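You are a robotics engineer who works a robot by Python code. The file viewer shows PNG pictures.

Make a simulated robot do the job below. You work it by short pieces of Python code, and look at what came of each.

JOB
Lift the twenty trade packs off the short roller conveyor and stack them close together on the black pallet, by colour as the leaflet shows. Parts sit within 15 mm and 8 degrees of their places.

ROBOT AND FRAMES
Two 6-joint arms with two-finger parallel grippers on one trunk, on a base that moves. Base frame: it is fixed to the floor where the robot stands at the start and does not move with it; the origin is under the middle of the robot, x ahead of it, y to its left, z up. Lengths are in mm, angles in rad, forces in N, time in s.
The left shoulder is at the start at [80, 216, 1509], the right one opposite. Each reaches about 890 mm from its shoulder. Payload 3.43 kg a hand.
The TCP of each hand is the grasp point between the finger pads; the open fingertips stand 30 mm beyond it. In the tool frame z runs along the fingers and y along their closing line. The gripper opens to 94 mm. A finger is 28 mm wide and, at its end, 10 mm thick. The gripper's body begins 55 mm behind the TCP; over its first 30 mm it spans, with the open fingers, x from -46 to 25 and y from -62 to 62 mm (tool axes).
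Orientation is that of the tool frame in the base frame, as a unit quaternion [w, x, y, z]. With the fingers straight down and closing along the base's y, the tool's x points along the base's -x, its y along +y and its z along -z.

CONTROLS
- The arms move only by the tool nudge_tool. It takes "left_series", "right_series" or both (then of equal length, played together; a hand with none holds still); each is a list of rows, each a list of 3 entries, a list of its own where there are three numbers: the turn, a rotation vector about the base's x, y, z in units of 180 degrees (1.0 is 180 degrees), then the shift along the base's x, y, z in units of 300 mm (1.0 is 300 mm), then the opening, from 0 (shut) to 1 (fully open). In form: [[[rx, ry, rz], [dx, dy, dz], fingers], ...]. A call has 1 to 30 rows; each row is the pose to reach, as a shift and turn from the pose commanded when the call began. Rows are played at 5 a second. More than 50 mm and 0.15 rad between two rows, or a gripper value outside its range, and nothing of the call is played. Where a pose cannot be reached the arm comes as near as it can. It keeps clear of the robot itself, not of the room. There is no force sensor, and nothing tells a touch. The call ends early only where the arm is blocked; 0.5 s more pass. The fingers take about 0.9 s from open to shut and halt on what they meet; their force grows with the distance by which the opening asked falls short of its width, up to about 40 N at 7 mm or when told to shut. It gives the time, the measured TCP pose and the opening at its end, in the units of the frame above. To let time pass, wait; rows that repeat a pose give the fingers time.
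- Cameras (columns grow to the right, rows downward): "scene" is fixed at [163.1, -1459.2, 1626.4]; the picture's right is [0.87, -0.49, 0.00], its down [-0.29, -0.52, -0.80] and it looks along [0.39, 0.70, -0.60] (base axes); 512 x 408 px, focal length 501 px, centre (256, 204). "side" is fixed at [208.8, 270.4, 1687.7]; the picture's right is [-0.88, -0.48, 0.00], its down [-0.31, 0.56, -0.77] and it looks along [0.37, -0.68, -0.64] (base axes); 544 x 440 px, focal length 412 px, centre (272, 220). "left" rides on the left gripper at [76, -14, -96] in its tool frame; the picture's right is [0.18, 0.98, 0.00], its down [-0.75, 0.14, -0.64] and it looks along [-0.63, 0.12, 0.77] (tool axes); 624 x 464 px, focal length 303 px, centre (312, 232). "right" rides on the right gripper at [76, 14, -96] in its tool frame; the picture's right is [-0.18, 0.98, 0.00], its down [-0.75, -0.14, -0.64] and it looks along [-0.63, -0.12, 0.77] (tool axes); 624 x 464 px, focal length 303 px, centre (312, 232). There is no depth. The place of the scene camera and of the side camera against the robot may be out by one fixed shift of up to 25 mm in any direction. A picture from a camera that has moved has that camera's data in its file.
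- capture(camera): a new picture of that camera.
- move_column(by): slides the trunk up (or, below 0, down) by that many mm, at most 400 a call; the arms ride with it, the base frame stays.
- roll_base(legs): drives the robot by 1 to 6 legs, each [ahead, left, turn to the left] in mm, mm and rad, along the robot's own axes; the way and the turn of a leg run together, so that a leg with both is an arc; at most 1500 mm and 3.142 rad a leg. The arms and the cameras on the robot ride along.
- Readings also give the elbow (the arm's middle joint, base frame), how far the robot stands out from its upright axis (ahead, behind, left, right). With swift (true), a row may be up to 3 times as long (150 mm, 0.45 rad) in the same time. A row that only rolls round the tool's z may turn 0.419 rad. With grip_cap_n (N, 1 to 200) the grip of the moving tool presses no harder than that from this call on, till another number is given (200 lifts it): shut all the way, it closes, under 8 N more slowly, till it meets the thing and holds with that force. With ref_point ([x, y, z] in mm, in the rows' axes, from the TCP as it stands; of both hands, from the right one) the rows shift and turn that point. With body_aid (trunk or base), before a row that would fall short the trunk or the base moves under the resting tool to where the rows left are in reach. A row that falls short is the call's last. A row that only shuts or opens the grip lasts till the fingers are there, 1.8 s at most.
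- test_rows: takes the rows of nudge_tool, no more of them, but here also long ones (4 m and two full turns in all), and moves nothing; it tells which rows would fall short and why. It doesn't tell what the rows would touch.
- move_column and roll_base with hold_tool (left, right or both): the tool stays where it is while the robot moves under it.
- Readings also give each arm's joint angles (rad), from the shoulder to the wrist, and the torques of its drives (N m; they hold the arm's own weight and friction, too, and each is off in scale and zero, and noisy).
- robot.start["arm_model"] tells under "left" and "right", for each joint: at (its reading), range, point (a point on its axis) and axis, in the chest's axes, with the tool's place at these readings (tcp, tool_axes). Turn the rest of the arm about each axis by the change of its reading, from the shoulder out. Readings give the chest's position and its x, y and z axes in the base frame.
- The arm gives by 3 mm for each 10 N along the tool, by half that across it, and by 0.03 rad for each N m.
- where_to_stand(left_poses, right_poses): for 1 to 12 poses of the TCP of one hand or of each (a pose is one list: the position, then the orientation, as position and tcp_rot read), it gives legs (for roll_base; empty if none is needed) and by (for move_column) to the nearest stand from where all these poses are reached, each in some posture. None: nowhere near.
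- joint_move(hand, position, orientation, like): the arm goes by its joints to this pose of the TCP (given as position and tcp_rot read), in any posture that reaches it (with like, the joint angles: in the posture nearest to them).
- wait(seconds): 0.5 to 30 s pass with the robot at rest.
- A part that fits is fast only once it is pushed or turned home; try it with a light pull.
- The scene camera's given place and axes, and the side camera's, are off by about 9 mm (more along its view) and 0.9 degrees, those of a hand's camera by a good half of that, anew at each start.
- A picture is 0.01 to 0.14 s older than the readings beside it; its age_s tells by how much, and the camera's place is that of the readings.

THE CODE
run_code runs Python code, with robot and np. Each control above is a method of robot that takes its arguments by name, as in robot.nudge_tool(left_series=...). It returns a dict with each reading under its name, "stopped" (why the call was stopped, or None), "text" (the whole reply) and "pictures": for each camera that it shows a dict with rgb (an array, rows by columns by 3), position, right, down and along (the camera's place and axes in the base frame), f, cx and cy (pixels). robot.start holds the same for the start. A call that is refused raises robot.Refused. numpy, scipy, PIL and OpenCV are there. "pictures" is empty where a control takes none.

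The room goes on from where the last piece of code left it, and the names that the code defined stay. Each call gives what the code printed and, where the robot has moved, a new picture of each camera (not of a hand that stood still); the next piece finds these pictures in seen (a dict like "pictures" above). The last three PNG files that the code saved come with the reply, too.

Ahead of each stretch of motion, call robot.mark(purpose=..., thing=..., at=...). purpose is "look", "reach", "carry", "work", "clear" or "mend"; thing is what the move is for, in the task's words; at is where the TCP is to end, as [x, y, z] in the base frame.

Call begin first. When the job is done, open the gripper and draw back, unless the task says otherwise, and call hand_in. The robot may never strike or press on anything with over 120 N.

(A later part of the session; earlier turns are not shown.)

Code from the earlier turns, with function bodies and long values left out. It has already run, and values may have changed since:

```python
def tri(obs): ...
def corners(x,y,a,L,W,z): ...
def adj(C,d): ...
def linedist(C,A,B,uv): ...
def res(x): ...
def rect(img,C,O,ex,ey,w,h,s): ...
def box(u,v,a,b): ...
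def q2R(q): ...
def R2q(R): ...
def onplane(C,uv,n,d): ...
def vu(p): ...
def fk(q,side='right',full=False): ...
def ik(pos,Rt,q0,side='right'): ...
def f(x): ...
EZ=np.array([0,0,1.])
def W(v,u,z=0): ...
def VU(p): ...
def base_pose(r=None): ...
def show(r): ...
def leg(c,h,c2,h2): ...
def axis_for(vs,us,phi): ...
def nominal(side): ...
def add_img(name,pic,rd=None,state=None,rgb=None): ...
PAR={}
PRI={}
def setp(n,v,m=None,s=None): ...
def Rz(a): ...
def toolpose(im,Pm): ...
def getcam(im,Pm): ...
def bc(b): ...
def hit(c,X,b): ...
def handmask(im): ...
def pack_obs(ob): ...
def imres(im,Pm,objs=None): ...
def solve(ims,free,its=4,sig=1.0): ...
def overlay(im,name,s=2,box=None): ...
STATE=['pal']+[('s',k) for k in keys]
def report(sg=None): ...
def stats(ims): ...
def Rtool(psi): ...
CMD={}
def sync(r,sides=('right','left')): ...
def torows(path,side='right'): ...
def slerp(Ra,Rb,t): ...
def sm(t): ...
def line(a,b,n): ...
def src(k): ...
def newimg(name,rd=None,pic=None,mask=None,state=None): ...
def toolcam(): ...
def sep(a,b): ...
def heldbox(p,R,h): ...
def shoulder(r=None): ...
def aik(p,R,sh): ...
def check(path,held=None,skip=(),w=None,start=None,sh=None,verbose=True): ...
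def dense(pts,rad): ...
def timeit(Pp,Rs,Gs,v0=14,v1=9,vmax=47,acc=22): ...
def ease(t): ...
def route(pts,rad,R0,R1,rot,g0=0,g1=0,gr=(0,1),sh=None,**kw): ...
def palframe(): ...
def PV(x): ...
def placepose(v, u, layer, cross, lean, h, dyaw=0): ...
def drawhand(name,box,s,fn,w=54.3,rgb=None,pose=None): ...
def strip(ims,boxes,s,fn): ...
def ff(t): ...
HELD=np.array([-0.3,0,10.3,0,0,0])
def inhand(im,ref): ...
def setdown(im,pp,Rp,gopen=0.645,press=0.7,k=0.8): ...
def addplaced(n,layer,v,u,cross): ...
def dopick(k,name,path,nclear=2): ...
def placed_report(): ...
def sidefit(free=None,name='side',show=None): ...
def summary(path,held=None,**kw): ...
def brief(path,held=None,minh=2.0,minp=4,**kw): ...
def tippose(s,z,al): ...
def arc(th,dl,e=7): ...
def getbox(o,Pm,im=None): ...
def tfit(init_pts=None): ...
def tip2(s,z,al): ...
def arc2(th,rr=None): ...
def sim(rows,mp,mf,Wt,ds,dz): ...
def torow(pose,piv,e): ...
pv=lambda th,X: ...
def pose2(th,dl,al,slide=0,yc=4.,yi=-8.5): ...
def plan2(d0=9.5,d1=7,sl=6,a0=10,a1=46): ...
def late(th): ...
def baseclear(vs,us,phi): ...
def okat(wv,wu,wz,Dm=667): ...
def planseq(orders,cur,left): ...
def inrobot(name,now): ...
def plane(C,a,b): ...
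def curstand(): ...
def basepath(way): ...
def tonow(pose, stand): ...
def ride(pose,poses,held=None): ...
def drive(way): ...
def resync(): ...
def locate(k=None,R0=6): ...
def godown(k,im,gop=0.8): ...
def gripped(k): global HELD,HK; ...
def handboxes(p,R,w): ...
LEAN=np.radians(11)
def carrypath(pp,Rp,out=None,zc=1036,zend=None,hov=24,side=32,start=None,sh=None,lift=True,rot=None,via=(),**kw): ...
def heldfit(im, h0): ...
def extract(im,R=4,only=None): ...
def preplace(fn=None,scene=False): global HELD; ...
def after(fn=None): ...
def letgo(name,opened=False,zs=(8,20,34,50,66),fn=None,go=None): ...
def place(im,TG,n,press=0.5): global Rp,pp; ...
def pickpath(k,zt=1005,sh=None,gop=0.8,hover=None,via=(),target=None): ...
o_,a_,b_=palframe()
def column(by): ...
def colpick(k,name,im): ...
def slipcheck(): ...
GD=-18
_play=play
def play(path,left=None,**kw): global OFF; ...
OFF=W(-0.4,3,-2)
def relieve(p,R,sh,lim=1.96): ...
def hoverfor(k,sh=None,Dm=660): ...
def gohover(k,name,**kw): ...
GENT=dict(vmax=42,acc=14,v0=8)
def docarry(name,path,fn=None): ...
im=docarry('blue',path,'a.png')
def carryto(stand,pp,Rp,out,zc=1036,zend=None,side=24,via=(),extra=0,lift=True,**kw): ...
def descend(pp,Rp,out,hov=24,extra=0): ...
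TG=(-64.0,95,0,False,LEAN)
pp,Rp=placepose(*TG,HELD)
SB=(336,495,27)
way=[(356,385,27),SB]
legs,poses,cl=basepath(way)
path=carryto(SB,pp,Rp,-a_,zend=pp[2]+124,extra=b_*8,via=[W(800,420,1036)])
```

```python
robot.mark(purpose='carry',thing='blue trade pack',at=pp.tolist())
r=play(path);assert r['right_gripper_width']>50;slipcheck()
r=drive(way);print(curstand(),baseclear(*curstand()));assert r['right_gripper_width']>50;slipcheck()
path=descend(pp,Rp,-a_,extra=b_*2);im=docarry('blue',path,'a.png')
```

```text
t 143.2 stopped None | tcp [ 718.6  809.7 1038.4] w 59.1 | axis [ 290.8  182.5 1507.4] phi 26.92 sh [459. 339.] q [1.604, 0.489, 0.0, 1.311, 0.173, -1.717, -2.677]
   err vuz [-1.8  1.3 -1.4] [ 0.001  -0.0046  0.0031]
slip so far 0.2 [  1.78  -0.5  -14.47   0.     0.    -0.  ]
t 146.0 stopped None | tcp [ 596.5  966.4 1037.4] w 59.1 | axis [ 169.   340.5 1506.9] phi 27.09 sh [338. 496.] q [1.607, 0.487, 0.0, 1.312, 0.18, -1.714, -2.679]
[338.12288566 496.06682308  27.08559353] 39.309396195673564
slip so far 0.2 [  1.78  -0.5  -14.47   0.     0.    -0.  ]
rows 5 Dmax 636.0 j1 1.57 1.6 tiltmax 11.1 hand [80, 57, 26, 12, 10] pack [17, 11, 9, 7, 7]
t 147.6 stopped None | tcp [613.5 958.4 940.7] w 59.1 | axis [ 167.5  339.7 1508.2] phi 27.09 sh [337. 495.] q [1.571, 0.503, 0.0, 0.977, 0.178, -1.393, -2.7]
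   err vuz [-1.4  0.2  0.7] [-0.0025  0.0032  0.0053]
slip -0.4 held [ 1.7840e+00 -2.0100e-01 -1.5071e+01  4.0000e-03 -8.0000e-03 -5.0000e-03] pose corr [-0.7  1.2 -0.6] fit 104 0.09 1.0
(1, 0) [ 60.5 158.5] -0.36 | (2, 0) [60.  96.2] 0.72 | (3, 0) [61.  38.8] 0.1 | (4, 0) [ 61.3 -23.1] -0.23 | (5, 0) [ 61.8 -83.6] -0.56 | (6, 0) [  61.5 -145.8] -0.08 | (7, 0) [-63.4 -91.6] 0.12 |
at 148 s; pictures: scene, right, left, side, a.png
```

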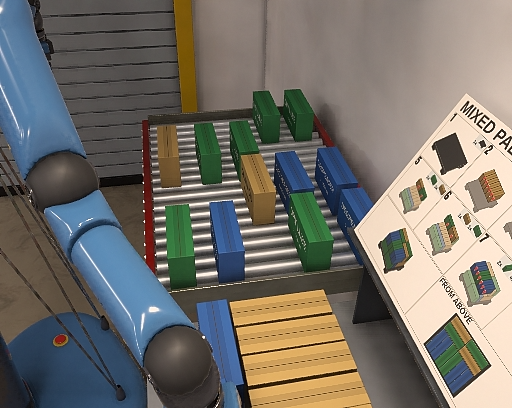

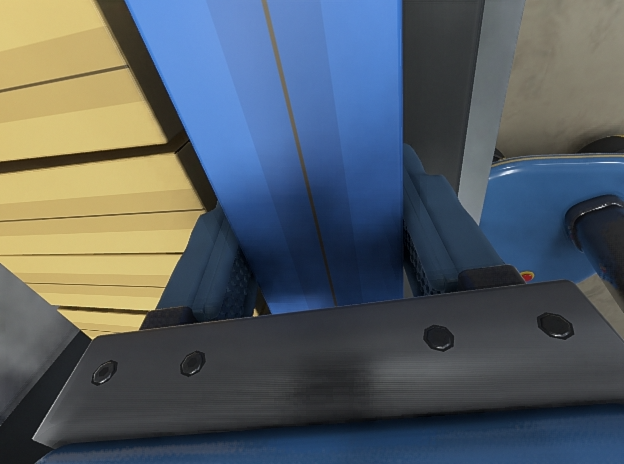

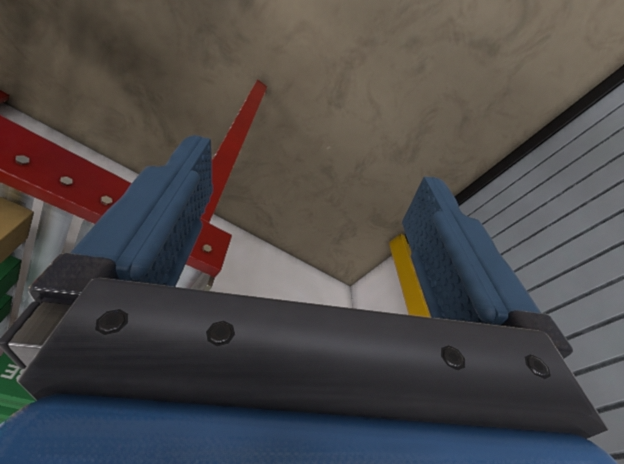

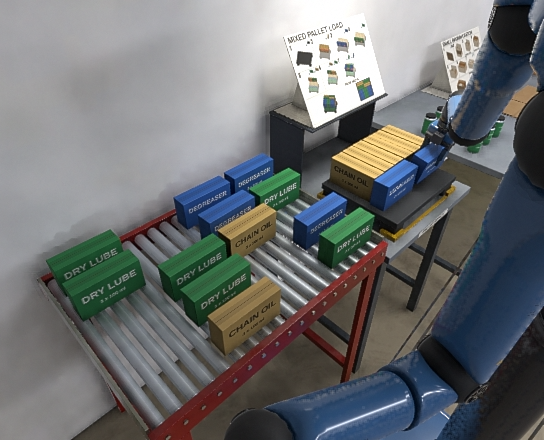

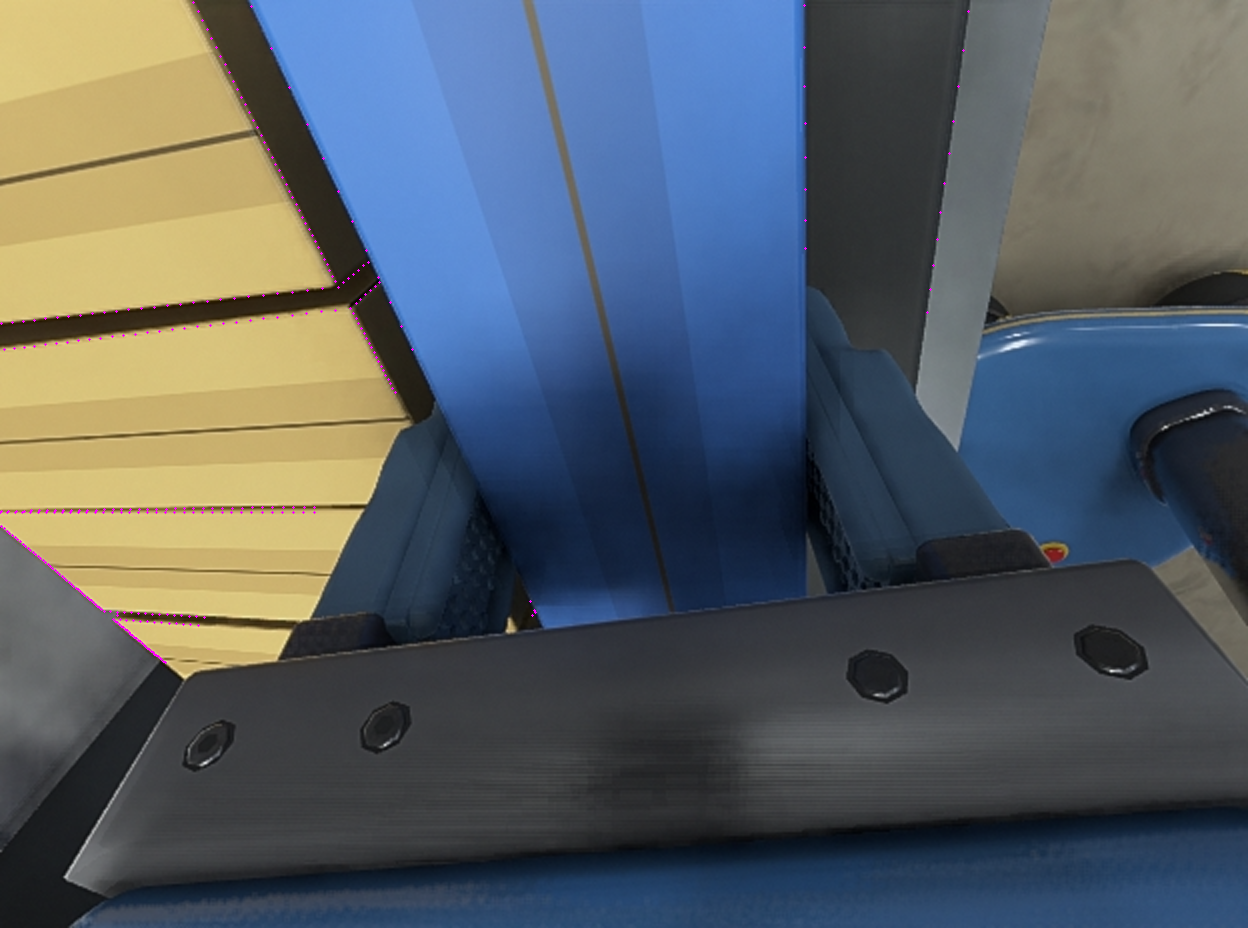

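```python
k8=place(im,(-64.6,94.5,0,False,LEAN),8);letgo('blue',fn='a.png')
SC=(378,376,27);legs,poses,cl=basepath([SC]);print(cl.round())
path=pickpath((1,2),hover=100,target=SC,via=[W(680,600,1008)]);brief(path);print(ride(path[-1],poses))
```

```text
0 [619. 957. 915.] st 0 0.0 tilt 11.0 g 0.68 q6 1.28 D 653 j1 1.56 hand 3.6 (p,2,0) pack -0.0 pal

t 148.5 stopped None | tcp [617.1 956.  917.8] w 59.1 | axis [ 167.2  337.7 1506.7] phi 27.09 sh [336. 493.] q [1.56, 0.539, 0.0, 0.838, 0.178, -1.29, -2.698]
   err vuz [-4.3 -0.1  3.1] [-0.002   0.0026 -0.0029]
t 150.6 stopped None | tcp [618.3 957.4 981.5] w 64.0 | axis [ 167.  337. 1507.] phi 27.09 sh [336. 493.] q [1.559, 0.487, 0.0, 1.133, 0.169, -1.529, -2.655]
   err vuz [-3.1  1.3  0.8] [-0.0036  0.0014 -0.0031]
last fit 40 0.12 pose corr [-1.3  0.5 -1.2]
(1, 0) [ 60.5 158.3] -0.41 | (2, 0) [60.  96.3] 0.69 | (3, 0) [60.9 38.9] 0.08 | (4, 0) [ 61.4 -23.3] -0.26 | (5, 0) [ 61.8 -83.6] -0.56 | (6, 0) [  61.5 -145.8] -0.08 | (7, 0) [-63.5 -91.6] 0.12 | (8, 0) [-66.8  94.5] -0.52 | 
[43. 43. 43. 44. 45. 46. 50. 53. 57. 61. 66. 70.]
rows 18 Dmax 599.0 j1 -0.31 1.53 tiltmax 10.8 hand [20, 28, 36, 40, 41, 42, 43, 44, 52, 53, 53, 53, 52, 52, 65, 67, 51, 51]
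(51, ('s', (0, 2)))
at 151 s; pictures: scene, right, side, a.png
```

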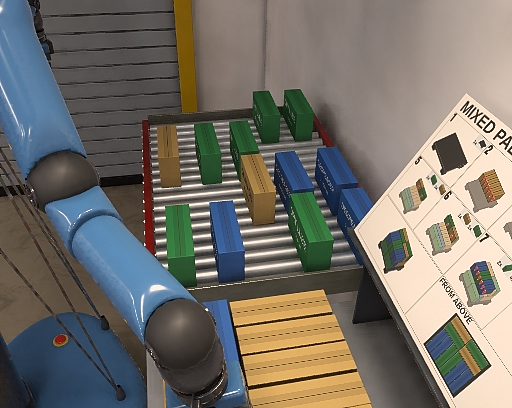

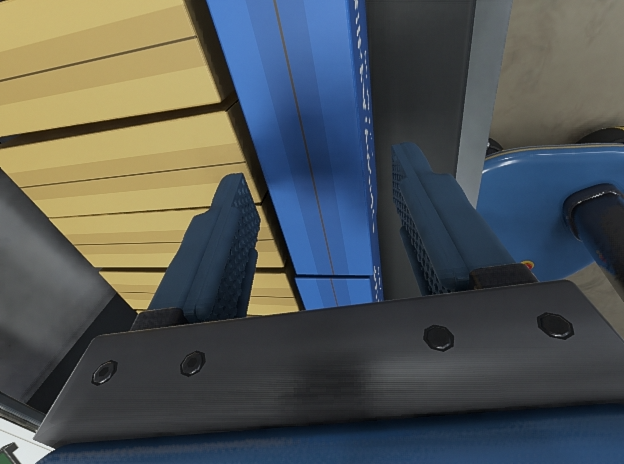

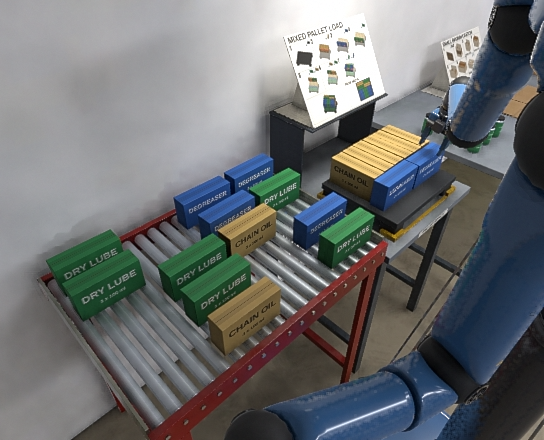

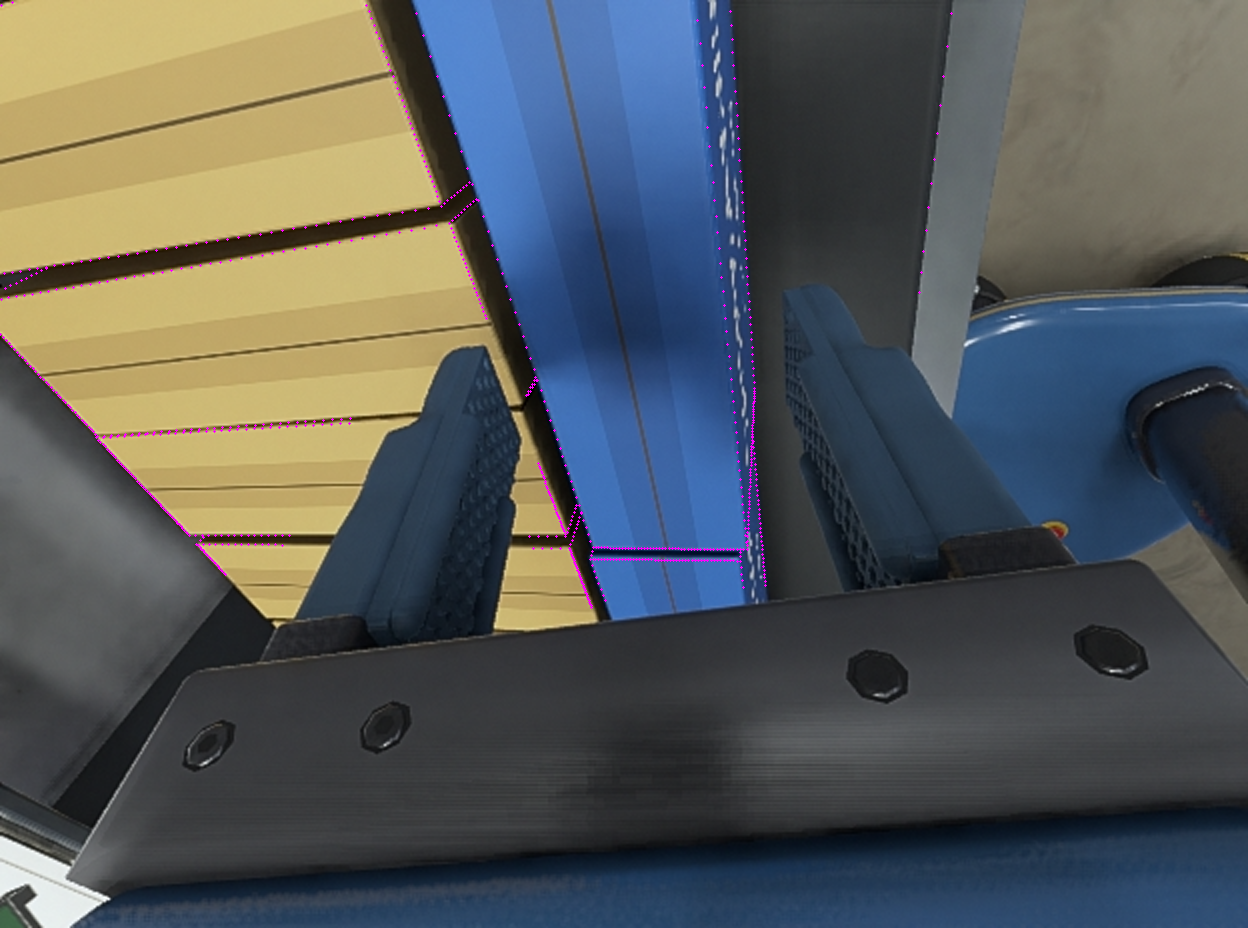

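```python
robot.mark(purpose='reach',thing='green trade pack',at=(src((1,2))[0]+EZ*GD).tolist())
r=play(path);r=drive([SC]);print(curstand(),baseclear(*curstand()))
im=locate((1,2));path=godown((1,2),im);brief(path);r=dopick((1,2),'green',path)
TG=(-125.5,-91,0,False,LEAN);pp,Rp=placepose(*TG,HELD)
path=carrypath(pp,Rp,-a_,via=[W(700,430,1036)],zend=pp[2]+114,side=20,**GENT);brief(path,HELD)
print([round(aik(p,R,shoulder())['D']) for p,R,g in path])
```

```text
t 154.6 stopped None | tcp [ 649.6  176.4 1002.5] w 75.1 | axis [ 167.1  337.2 1507. ] phi 27.09 sh [336. 493.] q [-0.319, 0.264, 0.0, 1.552, -0.002, -1.817, -0.799]
   err vuz [-4.1  0.1  0.2] [-0.004   0.0021  0.0022]
t 156.3 stopped None | tcp [ 694.3   58.9 1003.8] w 75.1 | axis [ 209.8  224.6 1508.1] phi 27.09 sh [379. 380.] q [-0.319, 0.265, 0.0, 1.548, -0.002, -1.813, -0.799]
[378.86748805 380.13664554  27.09124691] 67.14403691102858
pose corr [-0.6  0.3  0.2] fit 206 0.24 0.95 pack moved [-0.   0.5  0. ]
rows 5 Dmax 603.0 j1 -0.32 -0.31 tiltmax 0.0 hand [32, 5, 5, 5, -2]
t 159.2 stopped None | tcp [695.5  59.3 900.3] w 59.0 | axis [ 212.2  219.7 1506.5] phi 27.1 sh [381. 375.] q [-0.318, 0.267, 0.0, 1.225, 0.0, -1.494, -0.796]
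   err vuz [-1.7 -1.5 -1.9] [-0.0005 -0.0028 -0.0007]
held [ 2.8900e+00 -2.3200e-01 -1.8646e+01  9.0000e-03 -1.0000e-03 -1.0000e-03] pose corr [-1.2  0.2 -0.1]
HELD [ 2.6980e+00  0.0000e+00 -2.0233e+01  0.0000e+00  0.0000e+00 -1.0000e-03] lateral 0.2
rows 26 Dmax 590.0 j1 -0.31 1.74 tiltmax 11.0 hand [29, 29, 34, 44, 68, 81, 84, 91, 90, 88, 88, 89, 81, 80, 79, 77, 76, 76, 99, 75, 72, 71, 56, 29, 11, 9] pack [10, 30, 45, 45, 45, 45, 45, 44, 44, 35, 34, 34, 33, 33, 32, 31, 30, 21, 20, 22, 24, 23, 15, 15, 11, 8]
[590, 573, 549, 532, 518, 497, 475, 454, 436, 422, 409, 400, 393, 389, 388, 390, 396, 405, 417, 433, 452, 477, 506, 529, 548, 557]
at 159 s; pictures: scene, right, left, side
```

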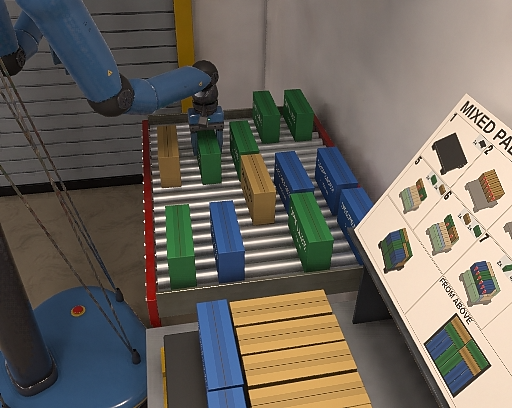

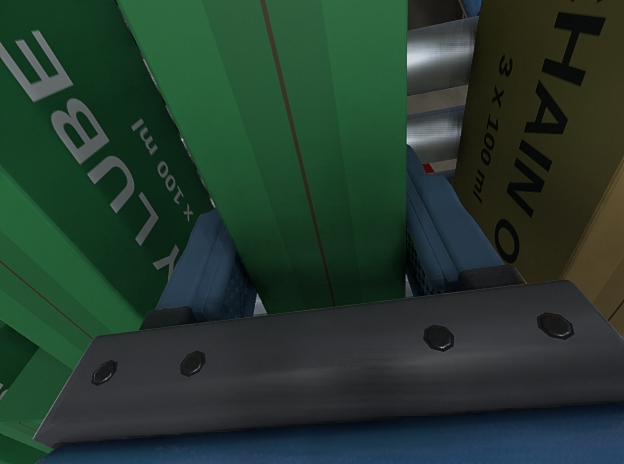

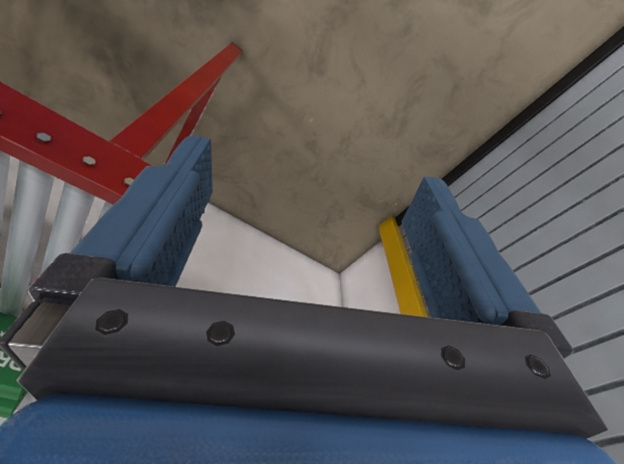

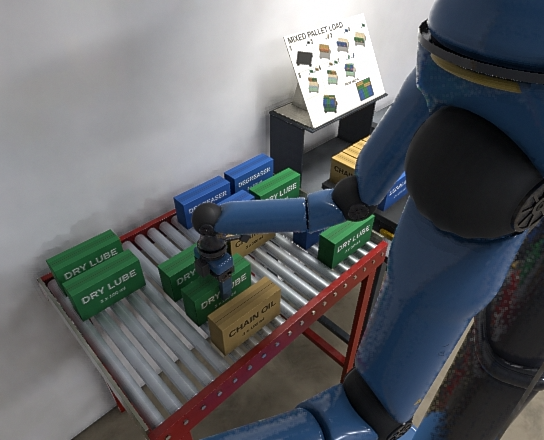

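```python
def fold():
    global OFF
    CMD['right'][0]=CMD['right'][0]+OFF;OFF=np.zeros(3)
def play(path,left=None,**kw):
    global OFF
    r=_play(path,left,**kw);e=np.array(r['right_position'])-path[-1][0];OFF=0.3*np.clip(e,-3,3);fold();return r
fold()
path=carrypath(pp,Rp,-a_,via=[W(700,430,1036)],zend=pp[2]+116,side=20,**GENT)
im=docarry('green',path)
k9=place(im,(-125.5,-91,0,False,LEAN),9,press=0.2);letgo('green',fn='a.png')
```

```text
rows 26 Dmax 589.0 j1 -0.31 1.74 tiltmax 11.0 hand [32, 32, 37, 44, 68, 81, 84, 93, 91, 88, 88, 89, 81, 80, 79, 78, 77, 76, 99, 77, 74, 73, 57, 29, 13, 11] pack [10, 29, 48, 48, 48, 47, 47, 46, 45, 35, 34, 34, 33, 33, 32, 31, 30, 21, 21, 23, 25, 24, 16, 17, 13, 11]
t 164.8 stopped None | tcp [553.1 769.4 936.4] w 59.0 | axis [ 210.6  220.6 1506.9] phi 27.1 sh [380. 376.] q [1.721, 0.164, 0.0, 1.468, 0.183, -1.567, -2.82]
   err vuz [ 2.1 -1.5 -0.1] [-0.0041 -0.0009  0.0021]
slip -0.0 held [ 2.8900e+00 -2.2000e-01 -1.8668e+01  4.0000e-03 -5.0000e-03 -1.0000e-03] pose corr [-1.4  0.2 -0.6] fit 121 0.16 0.98
(1, 0) [ 60.5 158.3] -0.41 | (2, 0) [60.  96.3] 0.69 | (3, 0) [60.9 38.9] 0.08 | (4, 0) [ 61.4 -23.3] -0.26 | (5, 0) [ 61.8 -83.4] -0.52 | (6, 0) [  61.5 -145.8] -0.07 | (7, 0) [-62.8 -91.6] 0.23 | (8, 0) [-66.8  94.5] -0.52 | 
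0 [558. 771. 913.] st 0 0.0 tilt 11.0 g 0.68 q6 1.49 D 574 j1 1.71 hand 3.4 (p,7,0) pack -0.0 pal

t 165.9 stopped None | tcp [557.8 771.7 913.4] w 59.0 | axis [ 210.4  220.2 1506.9] phi 27.1 sh [379. 376.] q [1.709, 0.182, 0.0, 1.372, 0.183, -1.489, -2.822]
   err vuz [-0.5 -0.   0.1] [-0.0044  0.0031  0.0025]
t 167.9 stopped None | tcp [557.  771.6 978.4] w 63.8 | axis [ 212.   220.  1508.9] phi 27.1 sh [381. 376.] q [1.71, 0.175, 0.0, 1.583, 0.183, -1.691, -2.787]
   err vuz [-1.2 -0.1 -0.9] [-0.0048  0.0003  0.0025]
last fit 61 0.07 pose corr [-0.  -0.4 -1.1]
(1, 0) [ 60.5 158.3] -0.41 | (2, 0) [60.  96.3] 0.69 | (3, 0) [60.9 38.9] 0.08 | (4, 0) [ 61.4 -23.2] -0.24 | (5, 0) [ 61.8 -83.5] -0.48 | (6, 0) [  61.7 -145.5] -0.01 | (7, 0) [-62.1 -91.5] 0.31 | (8, 0) [-66.8  94.5] -0.52 | (9, 0) [-125.3  -90.9] 0.05 |
at 168 s; pictures: scene, right, side, a.png
```

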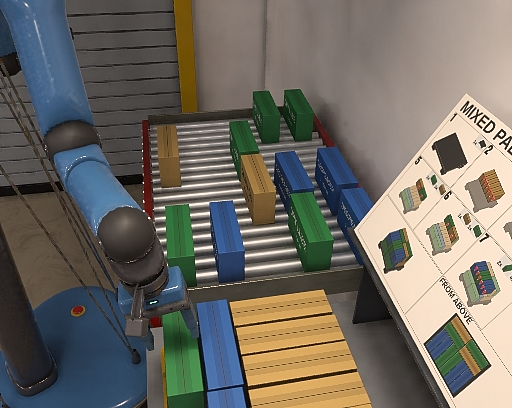

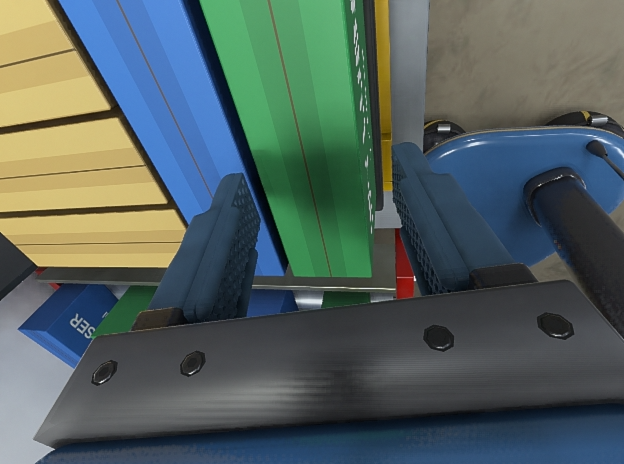

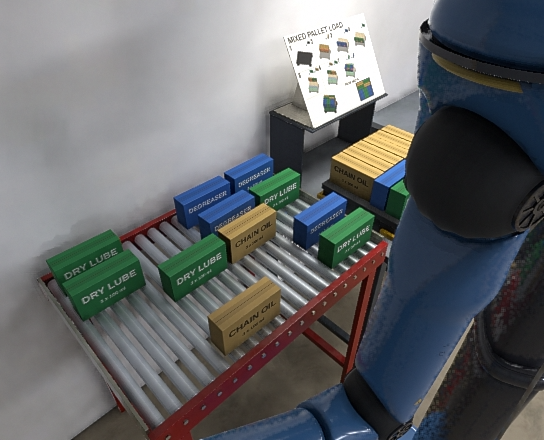

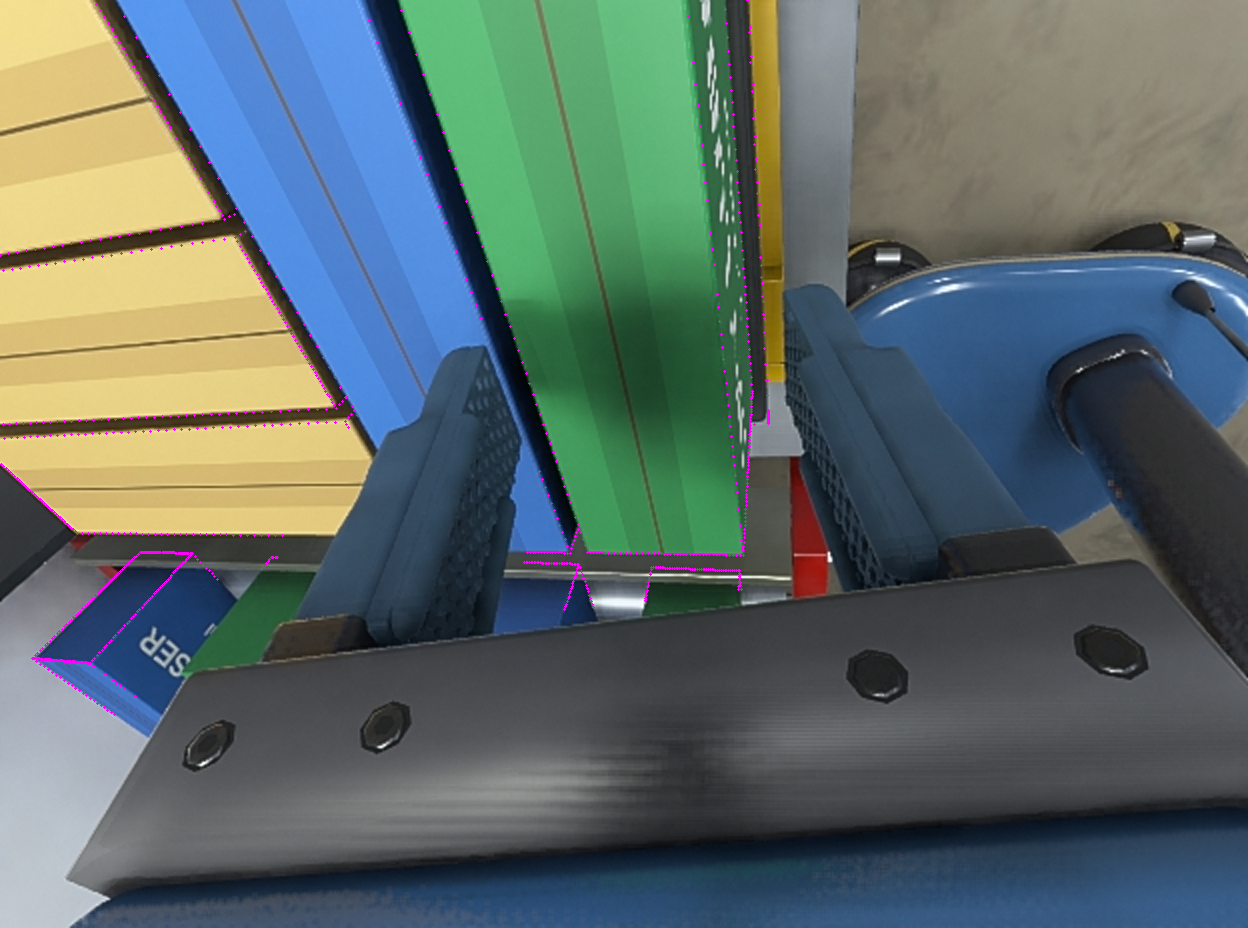

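```python
path=pickpath((2,2),via=[W(700,470,1005)]);brief(path);r=dopick((2,2),'green',path)
TG=(-127.7,95,0,False,LEAN);pp,Rp=placepose(*TG,HELD)
SD=(336,615,27)
for way in([SD],[(338,450,27),SD]):
    legs,poses,cl=basepath(way);print(cl.round())
```

```text
rows 20 Dmax 658.0 j1 -0.17 1.67 tiltmax 10.8 hand [19, 26, 35, 39, 49, 49, 50, 50, 51, 51, 51, 55, 54, 53, 53, 39, 9, 9, 9, 1]
t 173.2 stopped None | tcp [799.2  64.2 903.5] w 58.9 | axis [ 212.   219.7 1508.9] phi 27.1 sh [381. 375.] q [-0.168, 0.557, 0.0, 0.773, -0.002, -1.337, -0.942]
   err vuz [0.1 0.5 0.5] [-0.0049 -0.0035  0.0005]
held [ 2.1800e-01 -2.5300e-01 -1.5385e+01  3.0000e-03 -1.0000e-03  2.0000e-03] pose corr [-0.7 -0.2  0.2]
HELD [ 4.2600e-01  0.0000e+00 -1.7268e+01  0.0000e+00  0.0000e+00  2.0000e-03] lateral 0.2
[57. 46. 36. 30. 25. 21. 21. 23. 26. 29. 33. 39.]
[67. 65. 63. 61. 59. 58. 57. 55. 55. 55. 56. 56. 51. 46. 42. 38. 36. 37.
 36. 36. 36. 37. 37. 39.]
at 173 s; pictures: scene, right, side
```

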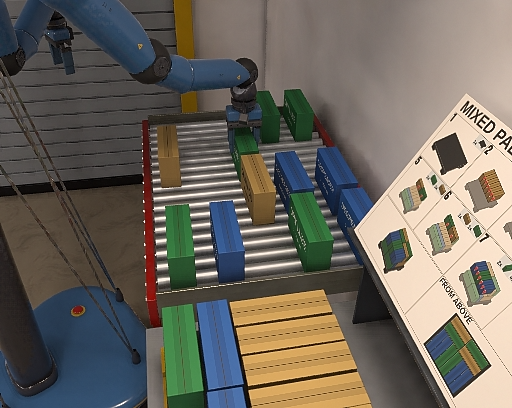

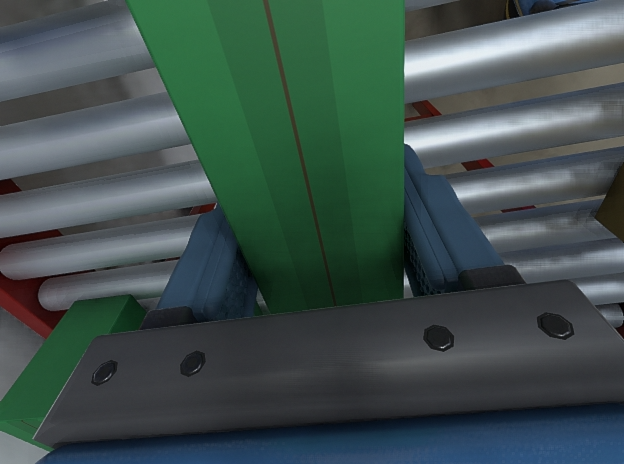

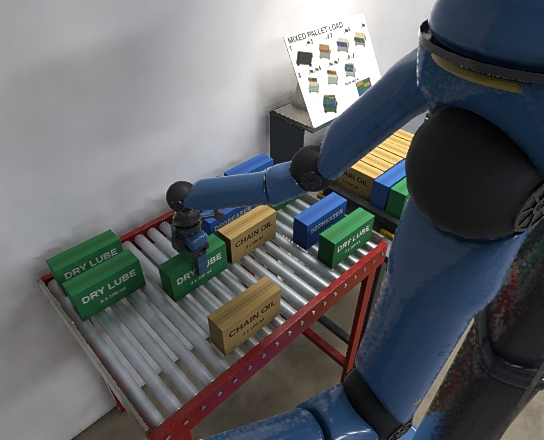

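```python
path=carryto(SD,pp,Rp,-a_,zend=pp[2]+122,extra=b_*8,side=20,via=[W(720,450,1036)]);brief(path,HELD);rd=ride(path[-1],poses,HELD);print(rd);assert rd[0]>18
robot.mark(purpose='carry',thing='green trade pack',at=pp.tolist())
r=play(path);assert r['right_gripper_width']>50;slipcheck()
r=drive(way);print(curstand(),baseclear(*curstand()));assert r['right_gripper_width']>50
path=descend(pp,Rp,-a_,extra=b_*2);im=docarry('green',path,'a.png')
```

```text
rows 23 Dmax 650.0 j1 -0.17 1.61 tiltmax 11.0 hand [58, 78, 99, 99, 99, 99, 99, 84, 85, 85, 85, 82, 82, 81, 81, 80, 80, 80, 99, 71, 71, 71, 71] pack [8, 15, 15, 15, 18, 29, 33, 33, 33, 32, 32, 31, 31, 31, 31, 31, 31, 23, 23, 23, 23, 23, 23]
(23, ('p', 9, 0))
t 178.7 stopped None | tcp [ 582.1  726.9 1039.7] w 58.9 | axis [ 212.1  220.5 1508.9] phi 27.1 sh [381. 376.] q [1.609, 0.119, 0.0, 1.847, 0.182, -1.885, -2.658]
   err vuz [ 0.3 -0.1  1.9] [ 0.0011 -0.0045  0.0034]
slip so far 0.2 [  0.22  -0.5  -15.18   0.     0.     0.  ]
t 181.5 stopped None | tcp [ 533.6  962.8 1039.8] w 58.9 | axis [ 165.4  452.6 1508.5] phi 26.83 sh [334. 609.] q [1.611, 0.113, 0.0, 1.854, 0.183, -1.876, -2.651]
[333.80979877 608.94869125  26.83031883] 40.55455988813738
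rows 5 Dmax 539.0 j1 1.57 1.61 tiltmax 11.1 hand [81, 59, 26, 13, 10] pack [18, 9, 9, 8, 8]
t 182.9 stopped None | tcp [548.6 962.5 937. ] w 58.9 | axis [ 164.3  458.3 1507.3] phi 26.82 sh [333. 615.] q [1.574, 0.094, 0.0, 1.557, 0.173, -1.564, -2.681]
   err vuz [-0.8  1.4 -2.4] [-0.0034  0.0021  0.0032]
slip -0.1 held [ 2.1800e-01 -2.4200e-01 -1.5517e+01  6.0000e-03 -3.0000e-03  2.0000e-03] pose corr [-1.1  1.8 -2. ] fit 90 0.13 0.96
(1, 0) [ 60.5 158.3] -0.41 | (2, 0) [60.  96.1] 0.63 | (3, 0) [60.9 38.9] 0.09 | (4, 0) [ 61.3 -23.4] -0.2 | (5, 0) [ 61.8 -83.5] -0.49 | (6, 0) [  61.7 -145.5] -0.01 | (7, 0) [-62.1 -91.5] 0.31 | (8, 0) [-66.4  94.5] -0.53 | (9, 0) [-125.3  -90.9] 0.05 |
at 183 s; pictures: scene, right, left, side, a.png
```

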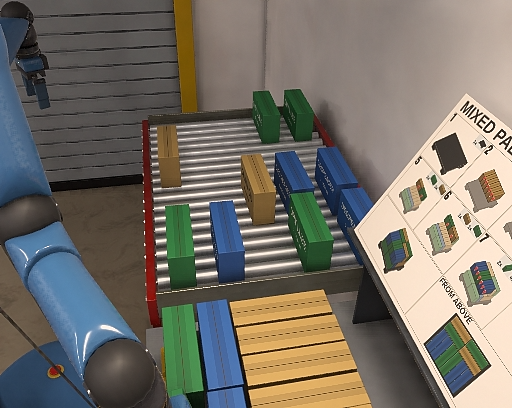

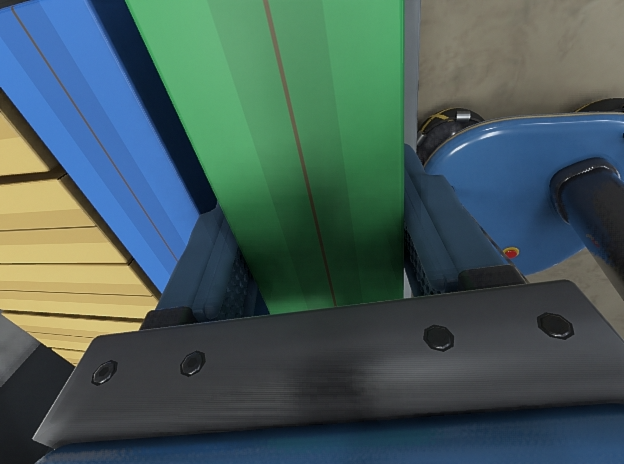

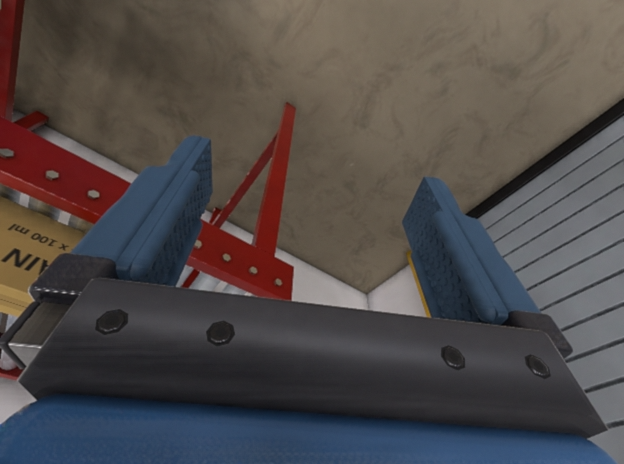

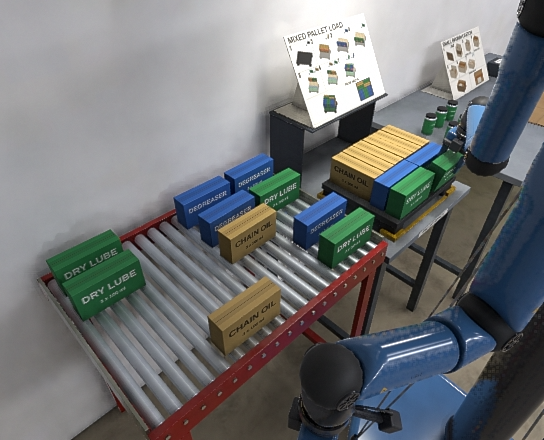

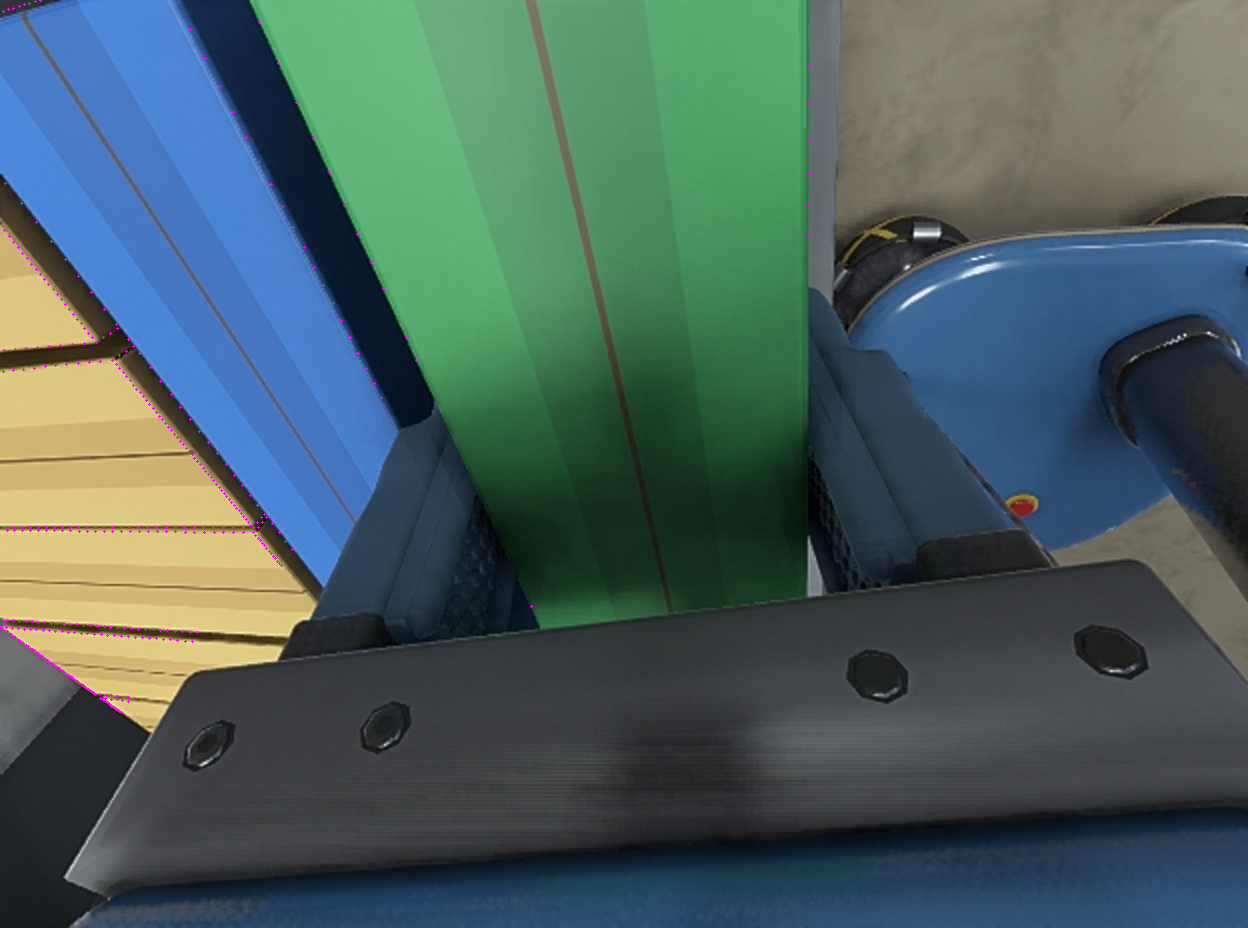

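```python
k10=place(im,(-127.2,95,0,False,LEAN),10,press=0.2);letgo('green',fn='a.png')
path=pickpath((0,0),via=[W(665,680,1005)]);brief(path);print([round(aik(p,R,shoulder())['D']) for p,R,g in path])
r=dopick((0,0),'green',path)
for o in STATE:
    if o[0]=='p' and o!='pal': PRI[o]=(PAR[o].copy(),np.array([4,4,.03]))
sidefit(show=('b.png',7,(310,110,480,245)));sidefit(name='scene',show=('c.png',4,(140,270,400,408)))
```

```text
0 [557. 959. 916.] st 0 0.0 tilt 11.0 g 0.68 q6 1.49 D 553 j1 1.55 hand 2.0 (p,8,0) pack -0.0 pal

t 184.0 stopped None | tcp [557.4 959.5 916.4] w 58.9 | axis [ 165.8  458.5 1508.5] phi 26.82 sh [334. 615.] q [1.546, 0.099, 0.0, 1.489, 0.169, -1.496, -2.663]
   err vuz [-0.5  2.3 -1.8] [-0.0046  0.0026  0.0038]
t 186.5 stopped None | tcp [557.5 958.5 984.6] w 63.1 | axis [ 165.5  458.1 1508.5] phi 26.82 sh [334. 614.] q [1.548, 0.103, 0.0, 1.693, 0.173, -1.705, -2.628]
   err vuz [-0.2  0.6  0.9] [-0.0002  0.0004  0.0002]
last fit 27 0.62 pose corr [ 0.7  0.6 -1.6]
(1, 0) [ 60.5 158. ] -0.46 | (2, 0) [60.  96.1] 0.67 | (3, 0) [61.  38.9] 0.11 | (4, 0) [ 61.5 -23.3] -0.22 | (5, 0) [ 61.8 -83.5] -0.49 | (6, 0) [  61.7 -145.5] -0.01 | (7, 0) [-62.1 -91.5] 0.31 | (8, 0) [-66.4  94.5] -0.53 | (9, 0) [-125.2  -90.9] 0.08 | (10, 0) [-125.4   95. ] -1.18 | 
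rows 16 Dmax 501.0 j1 -0.09 1.5 tiltmax 10.8 hand [23, 28, 35, 39, 40, 41, 42, 42, 52, 52, 51, 35, 9, 9, 9, 1]
[493, 470, 452, 441, 434, 428, 423, 419, 416, 415, 418, 436, 461, 488, 501, 501]
t 191.1 stopped None | tcp [588.6 456.5 901.9] w 58.8 | axis [ 164.8  458.  1506.7] phi 26.82 sh [333. 614.] q [-0.087, -0.147, 0.0, 1.719, 0.002, -1.573, -1.0]
   err vuz [-0.4  1.  -1.1] [-0.0016 -0.0012  0.0022]
held [ 1.9800e-01 -2.2500e-01 -1.7029e+01  2.0000e-03 -3.0000e-03 -0.0000e+00] pose corr [ 0.5 -0.2 -0.4]
HELD [  0.447   0.    -19.137   0.      0.     -0.   ] lateral 0.4
side view: (1, 0) [ 61.4 162.4] -0.59 | (2, 0) [ 61.6 100.3] 0.64 | (3, 0) [62.6 43.1] 0.07 | (4, 0) [ 63.2 -19.4] -0.21 | (5, 0) [ 62.7 -84.2] -0.7 | (6, 0) [  61.2 -144.3] -0.82 | (7, 0) [-62.1 -89.2] 0.34 | (8, 0) [-60.9  95.2] -0.43 | (9, 0) [-124.6  -89.2] 0.24 | (10, 0) [-123.8   95.9] -0.31 | 
scene view: (1, 0) [ 60.5 158. ] -0.46 | (2, 0) [60.  96.1] 0.67 | (3, 0) [60.9 37.5] 0.18 | (4, 0) [ 61.9 -25. ] -0.18 | (5, 0) [ 61.4 -84.9] -0.36 | (6, 0) [  59.6 -146.2] 0.07 | (7, 0) [-62.7 -91.7] 0.28 | (8, 0) [-66.4  94.5] -0.53 | (9, 0) [-125.7  -91.7] 0.28 | (10, 0) [-125.4   95. ] -1.18 |
at 191 s; pictures: scene, right, side, a.png, b.png, c.png
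```

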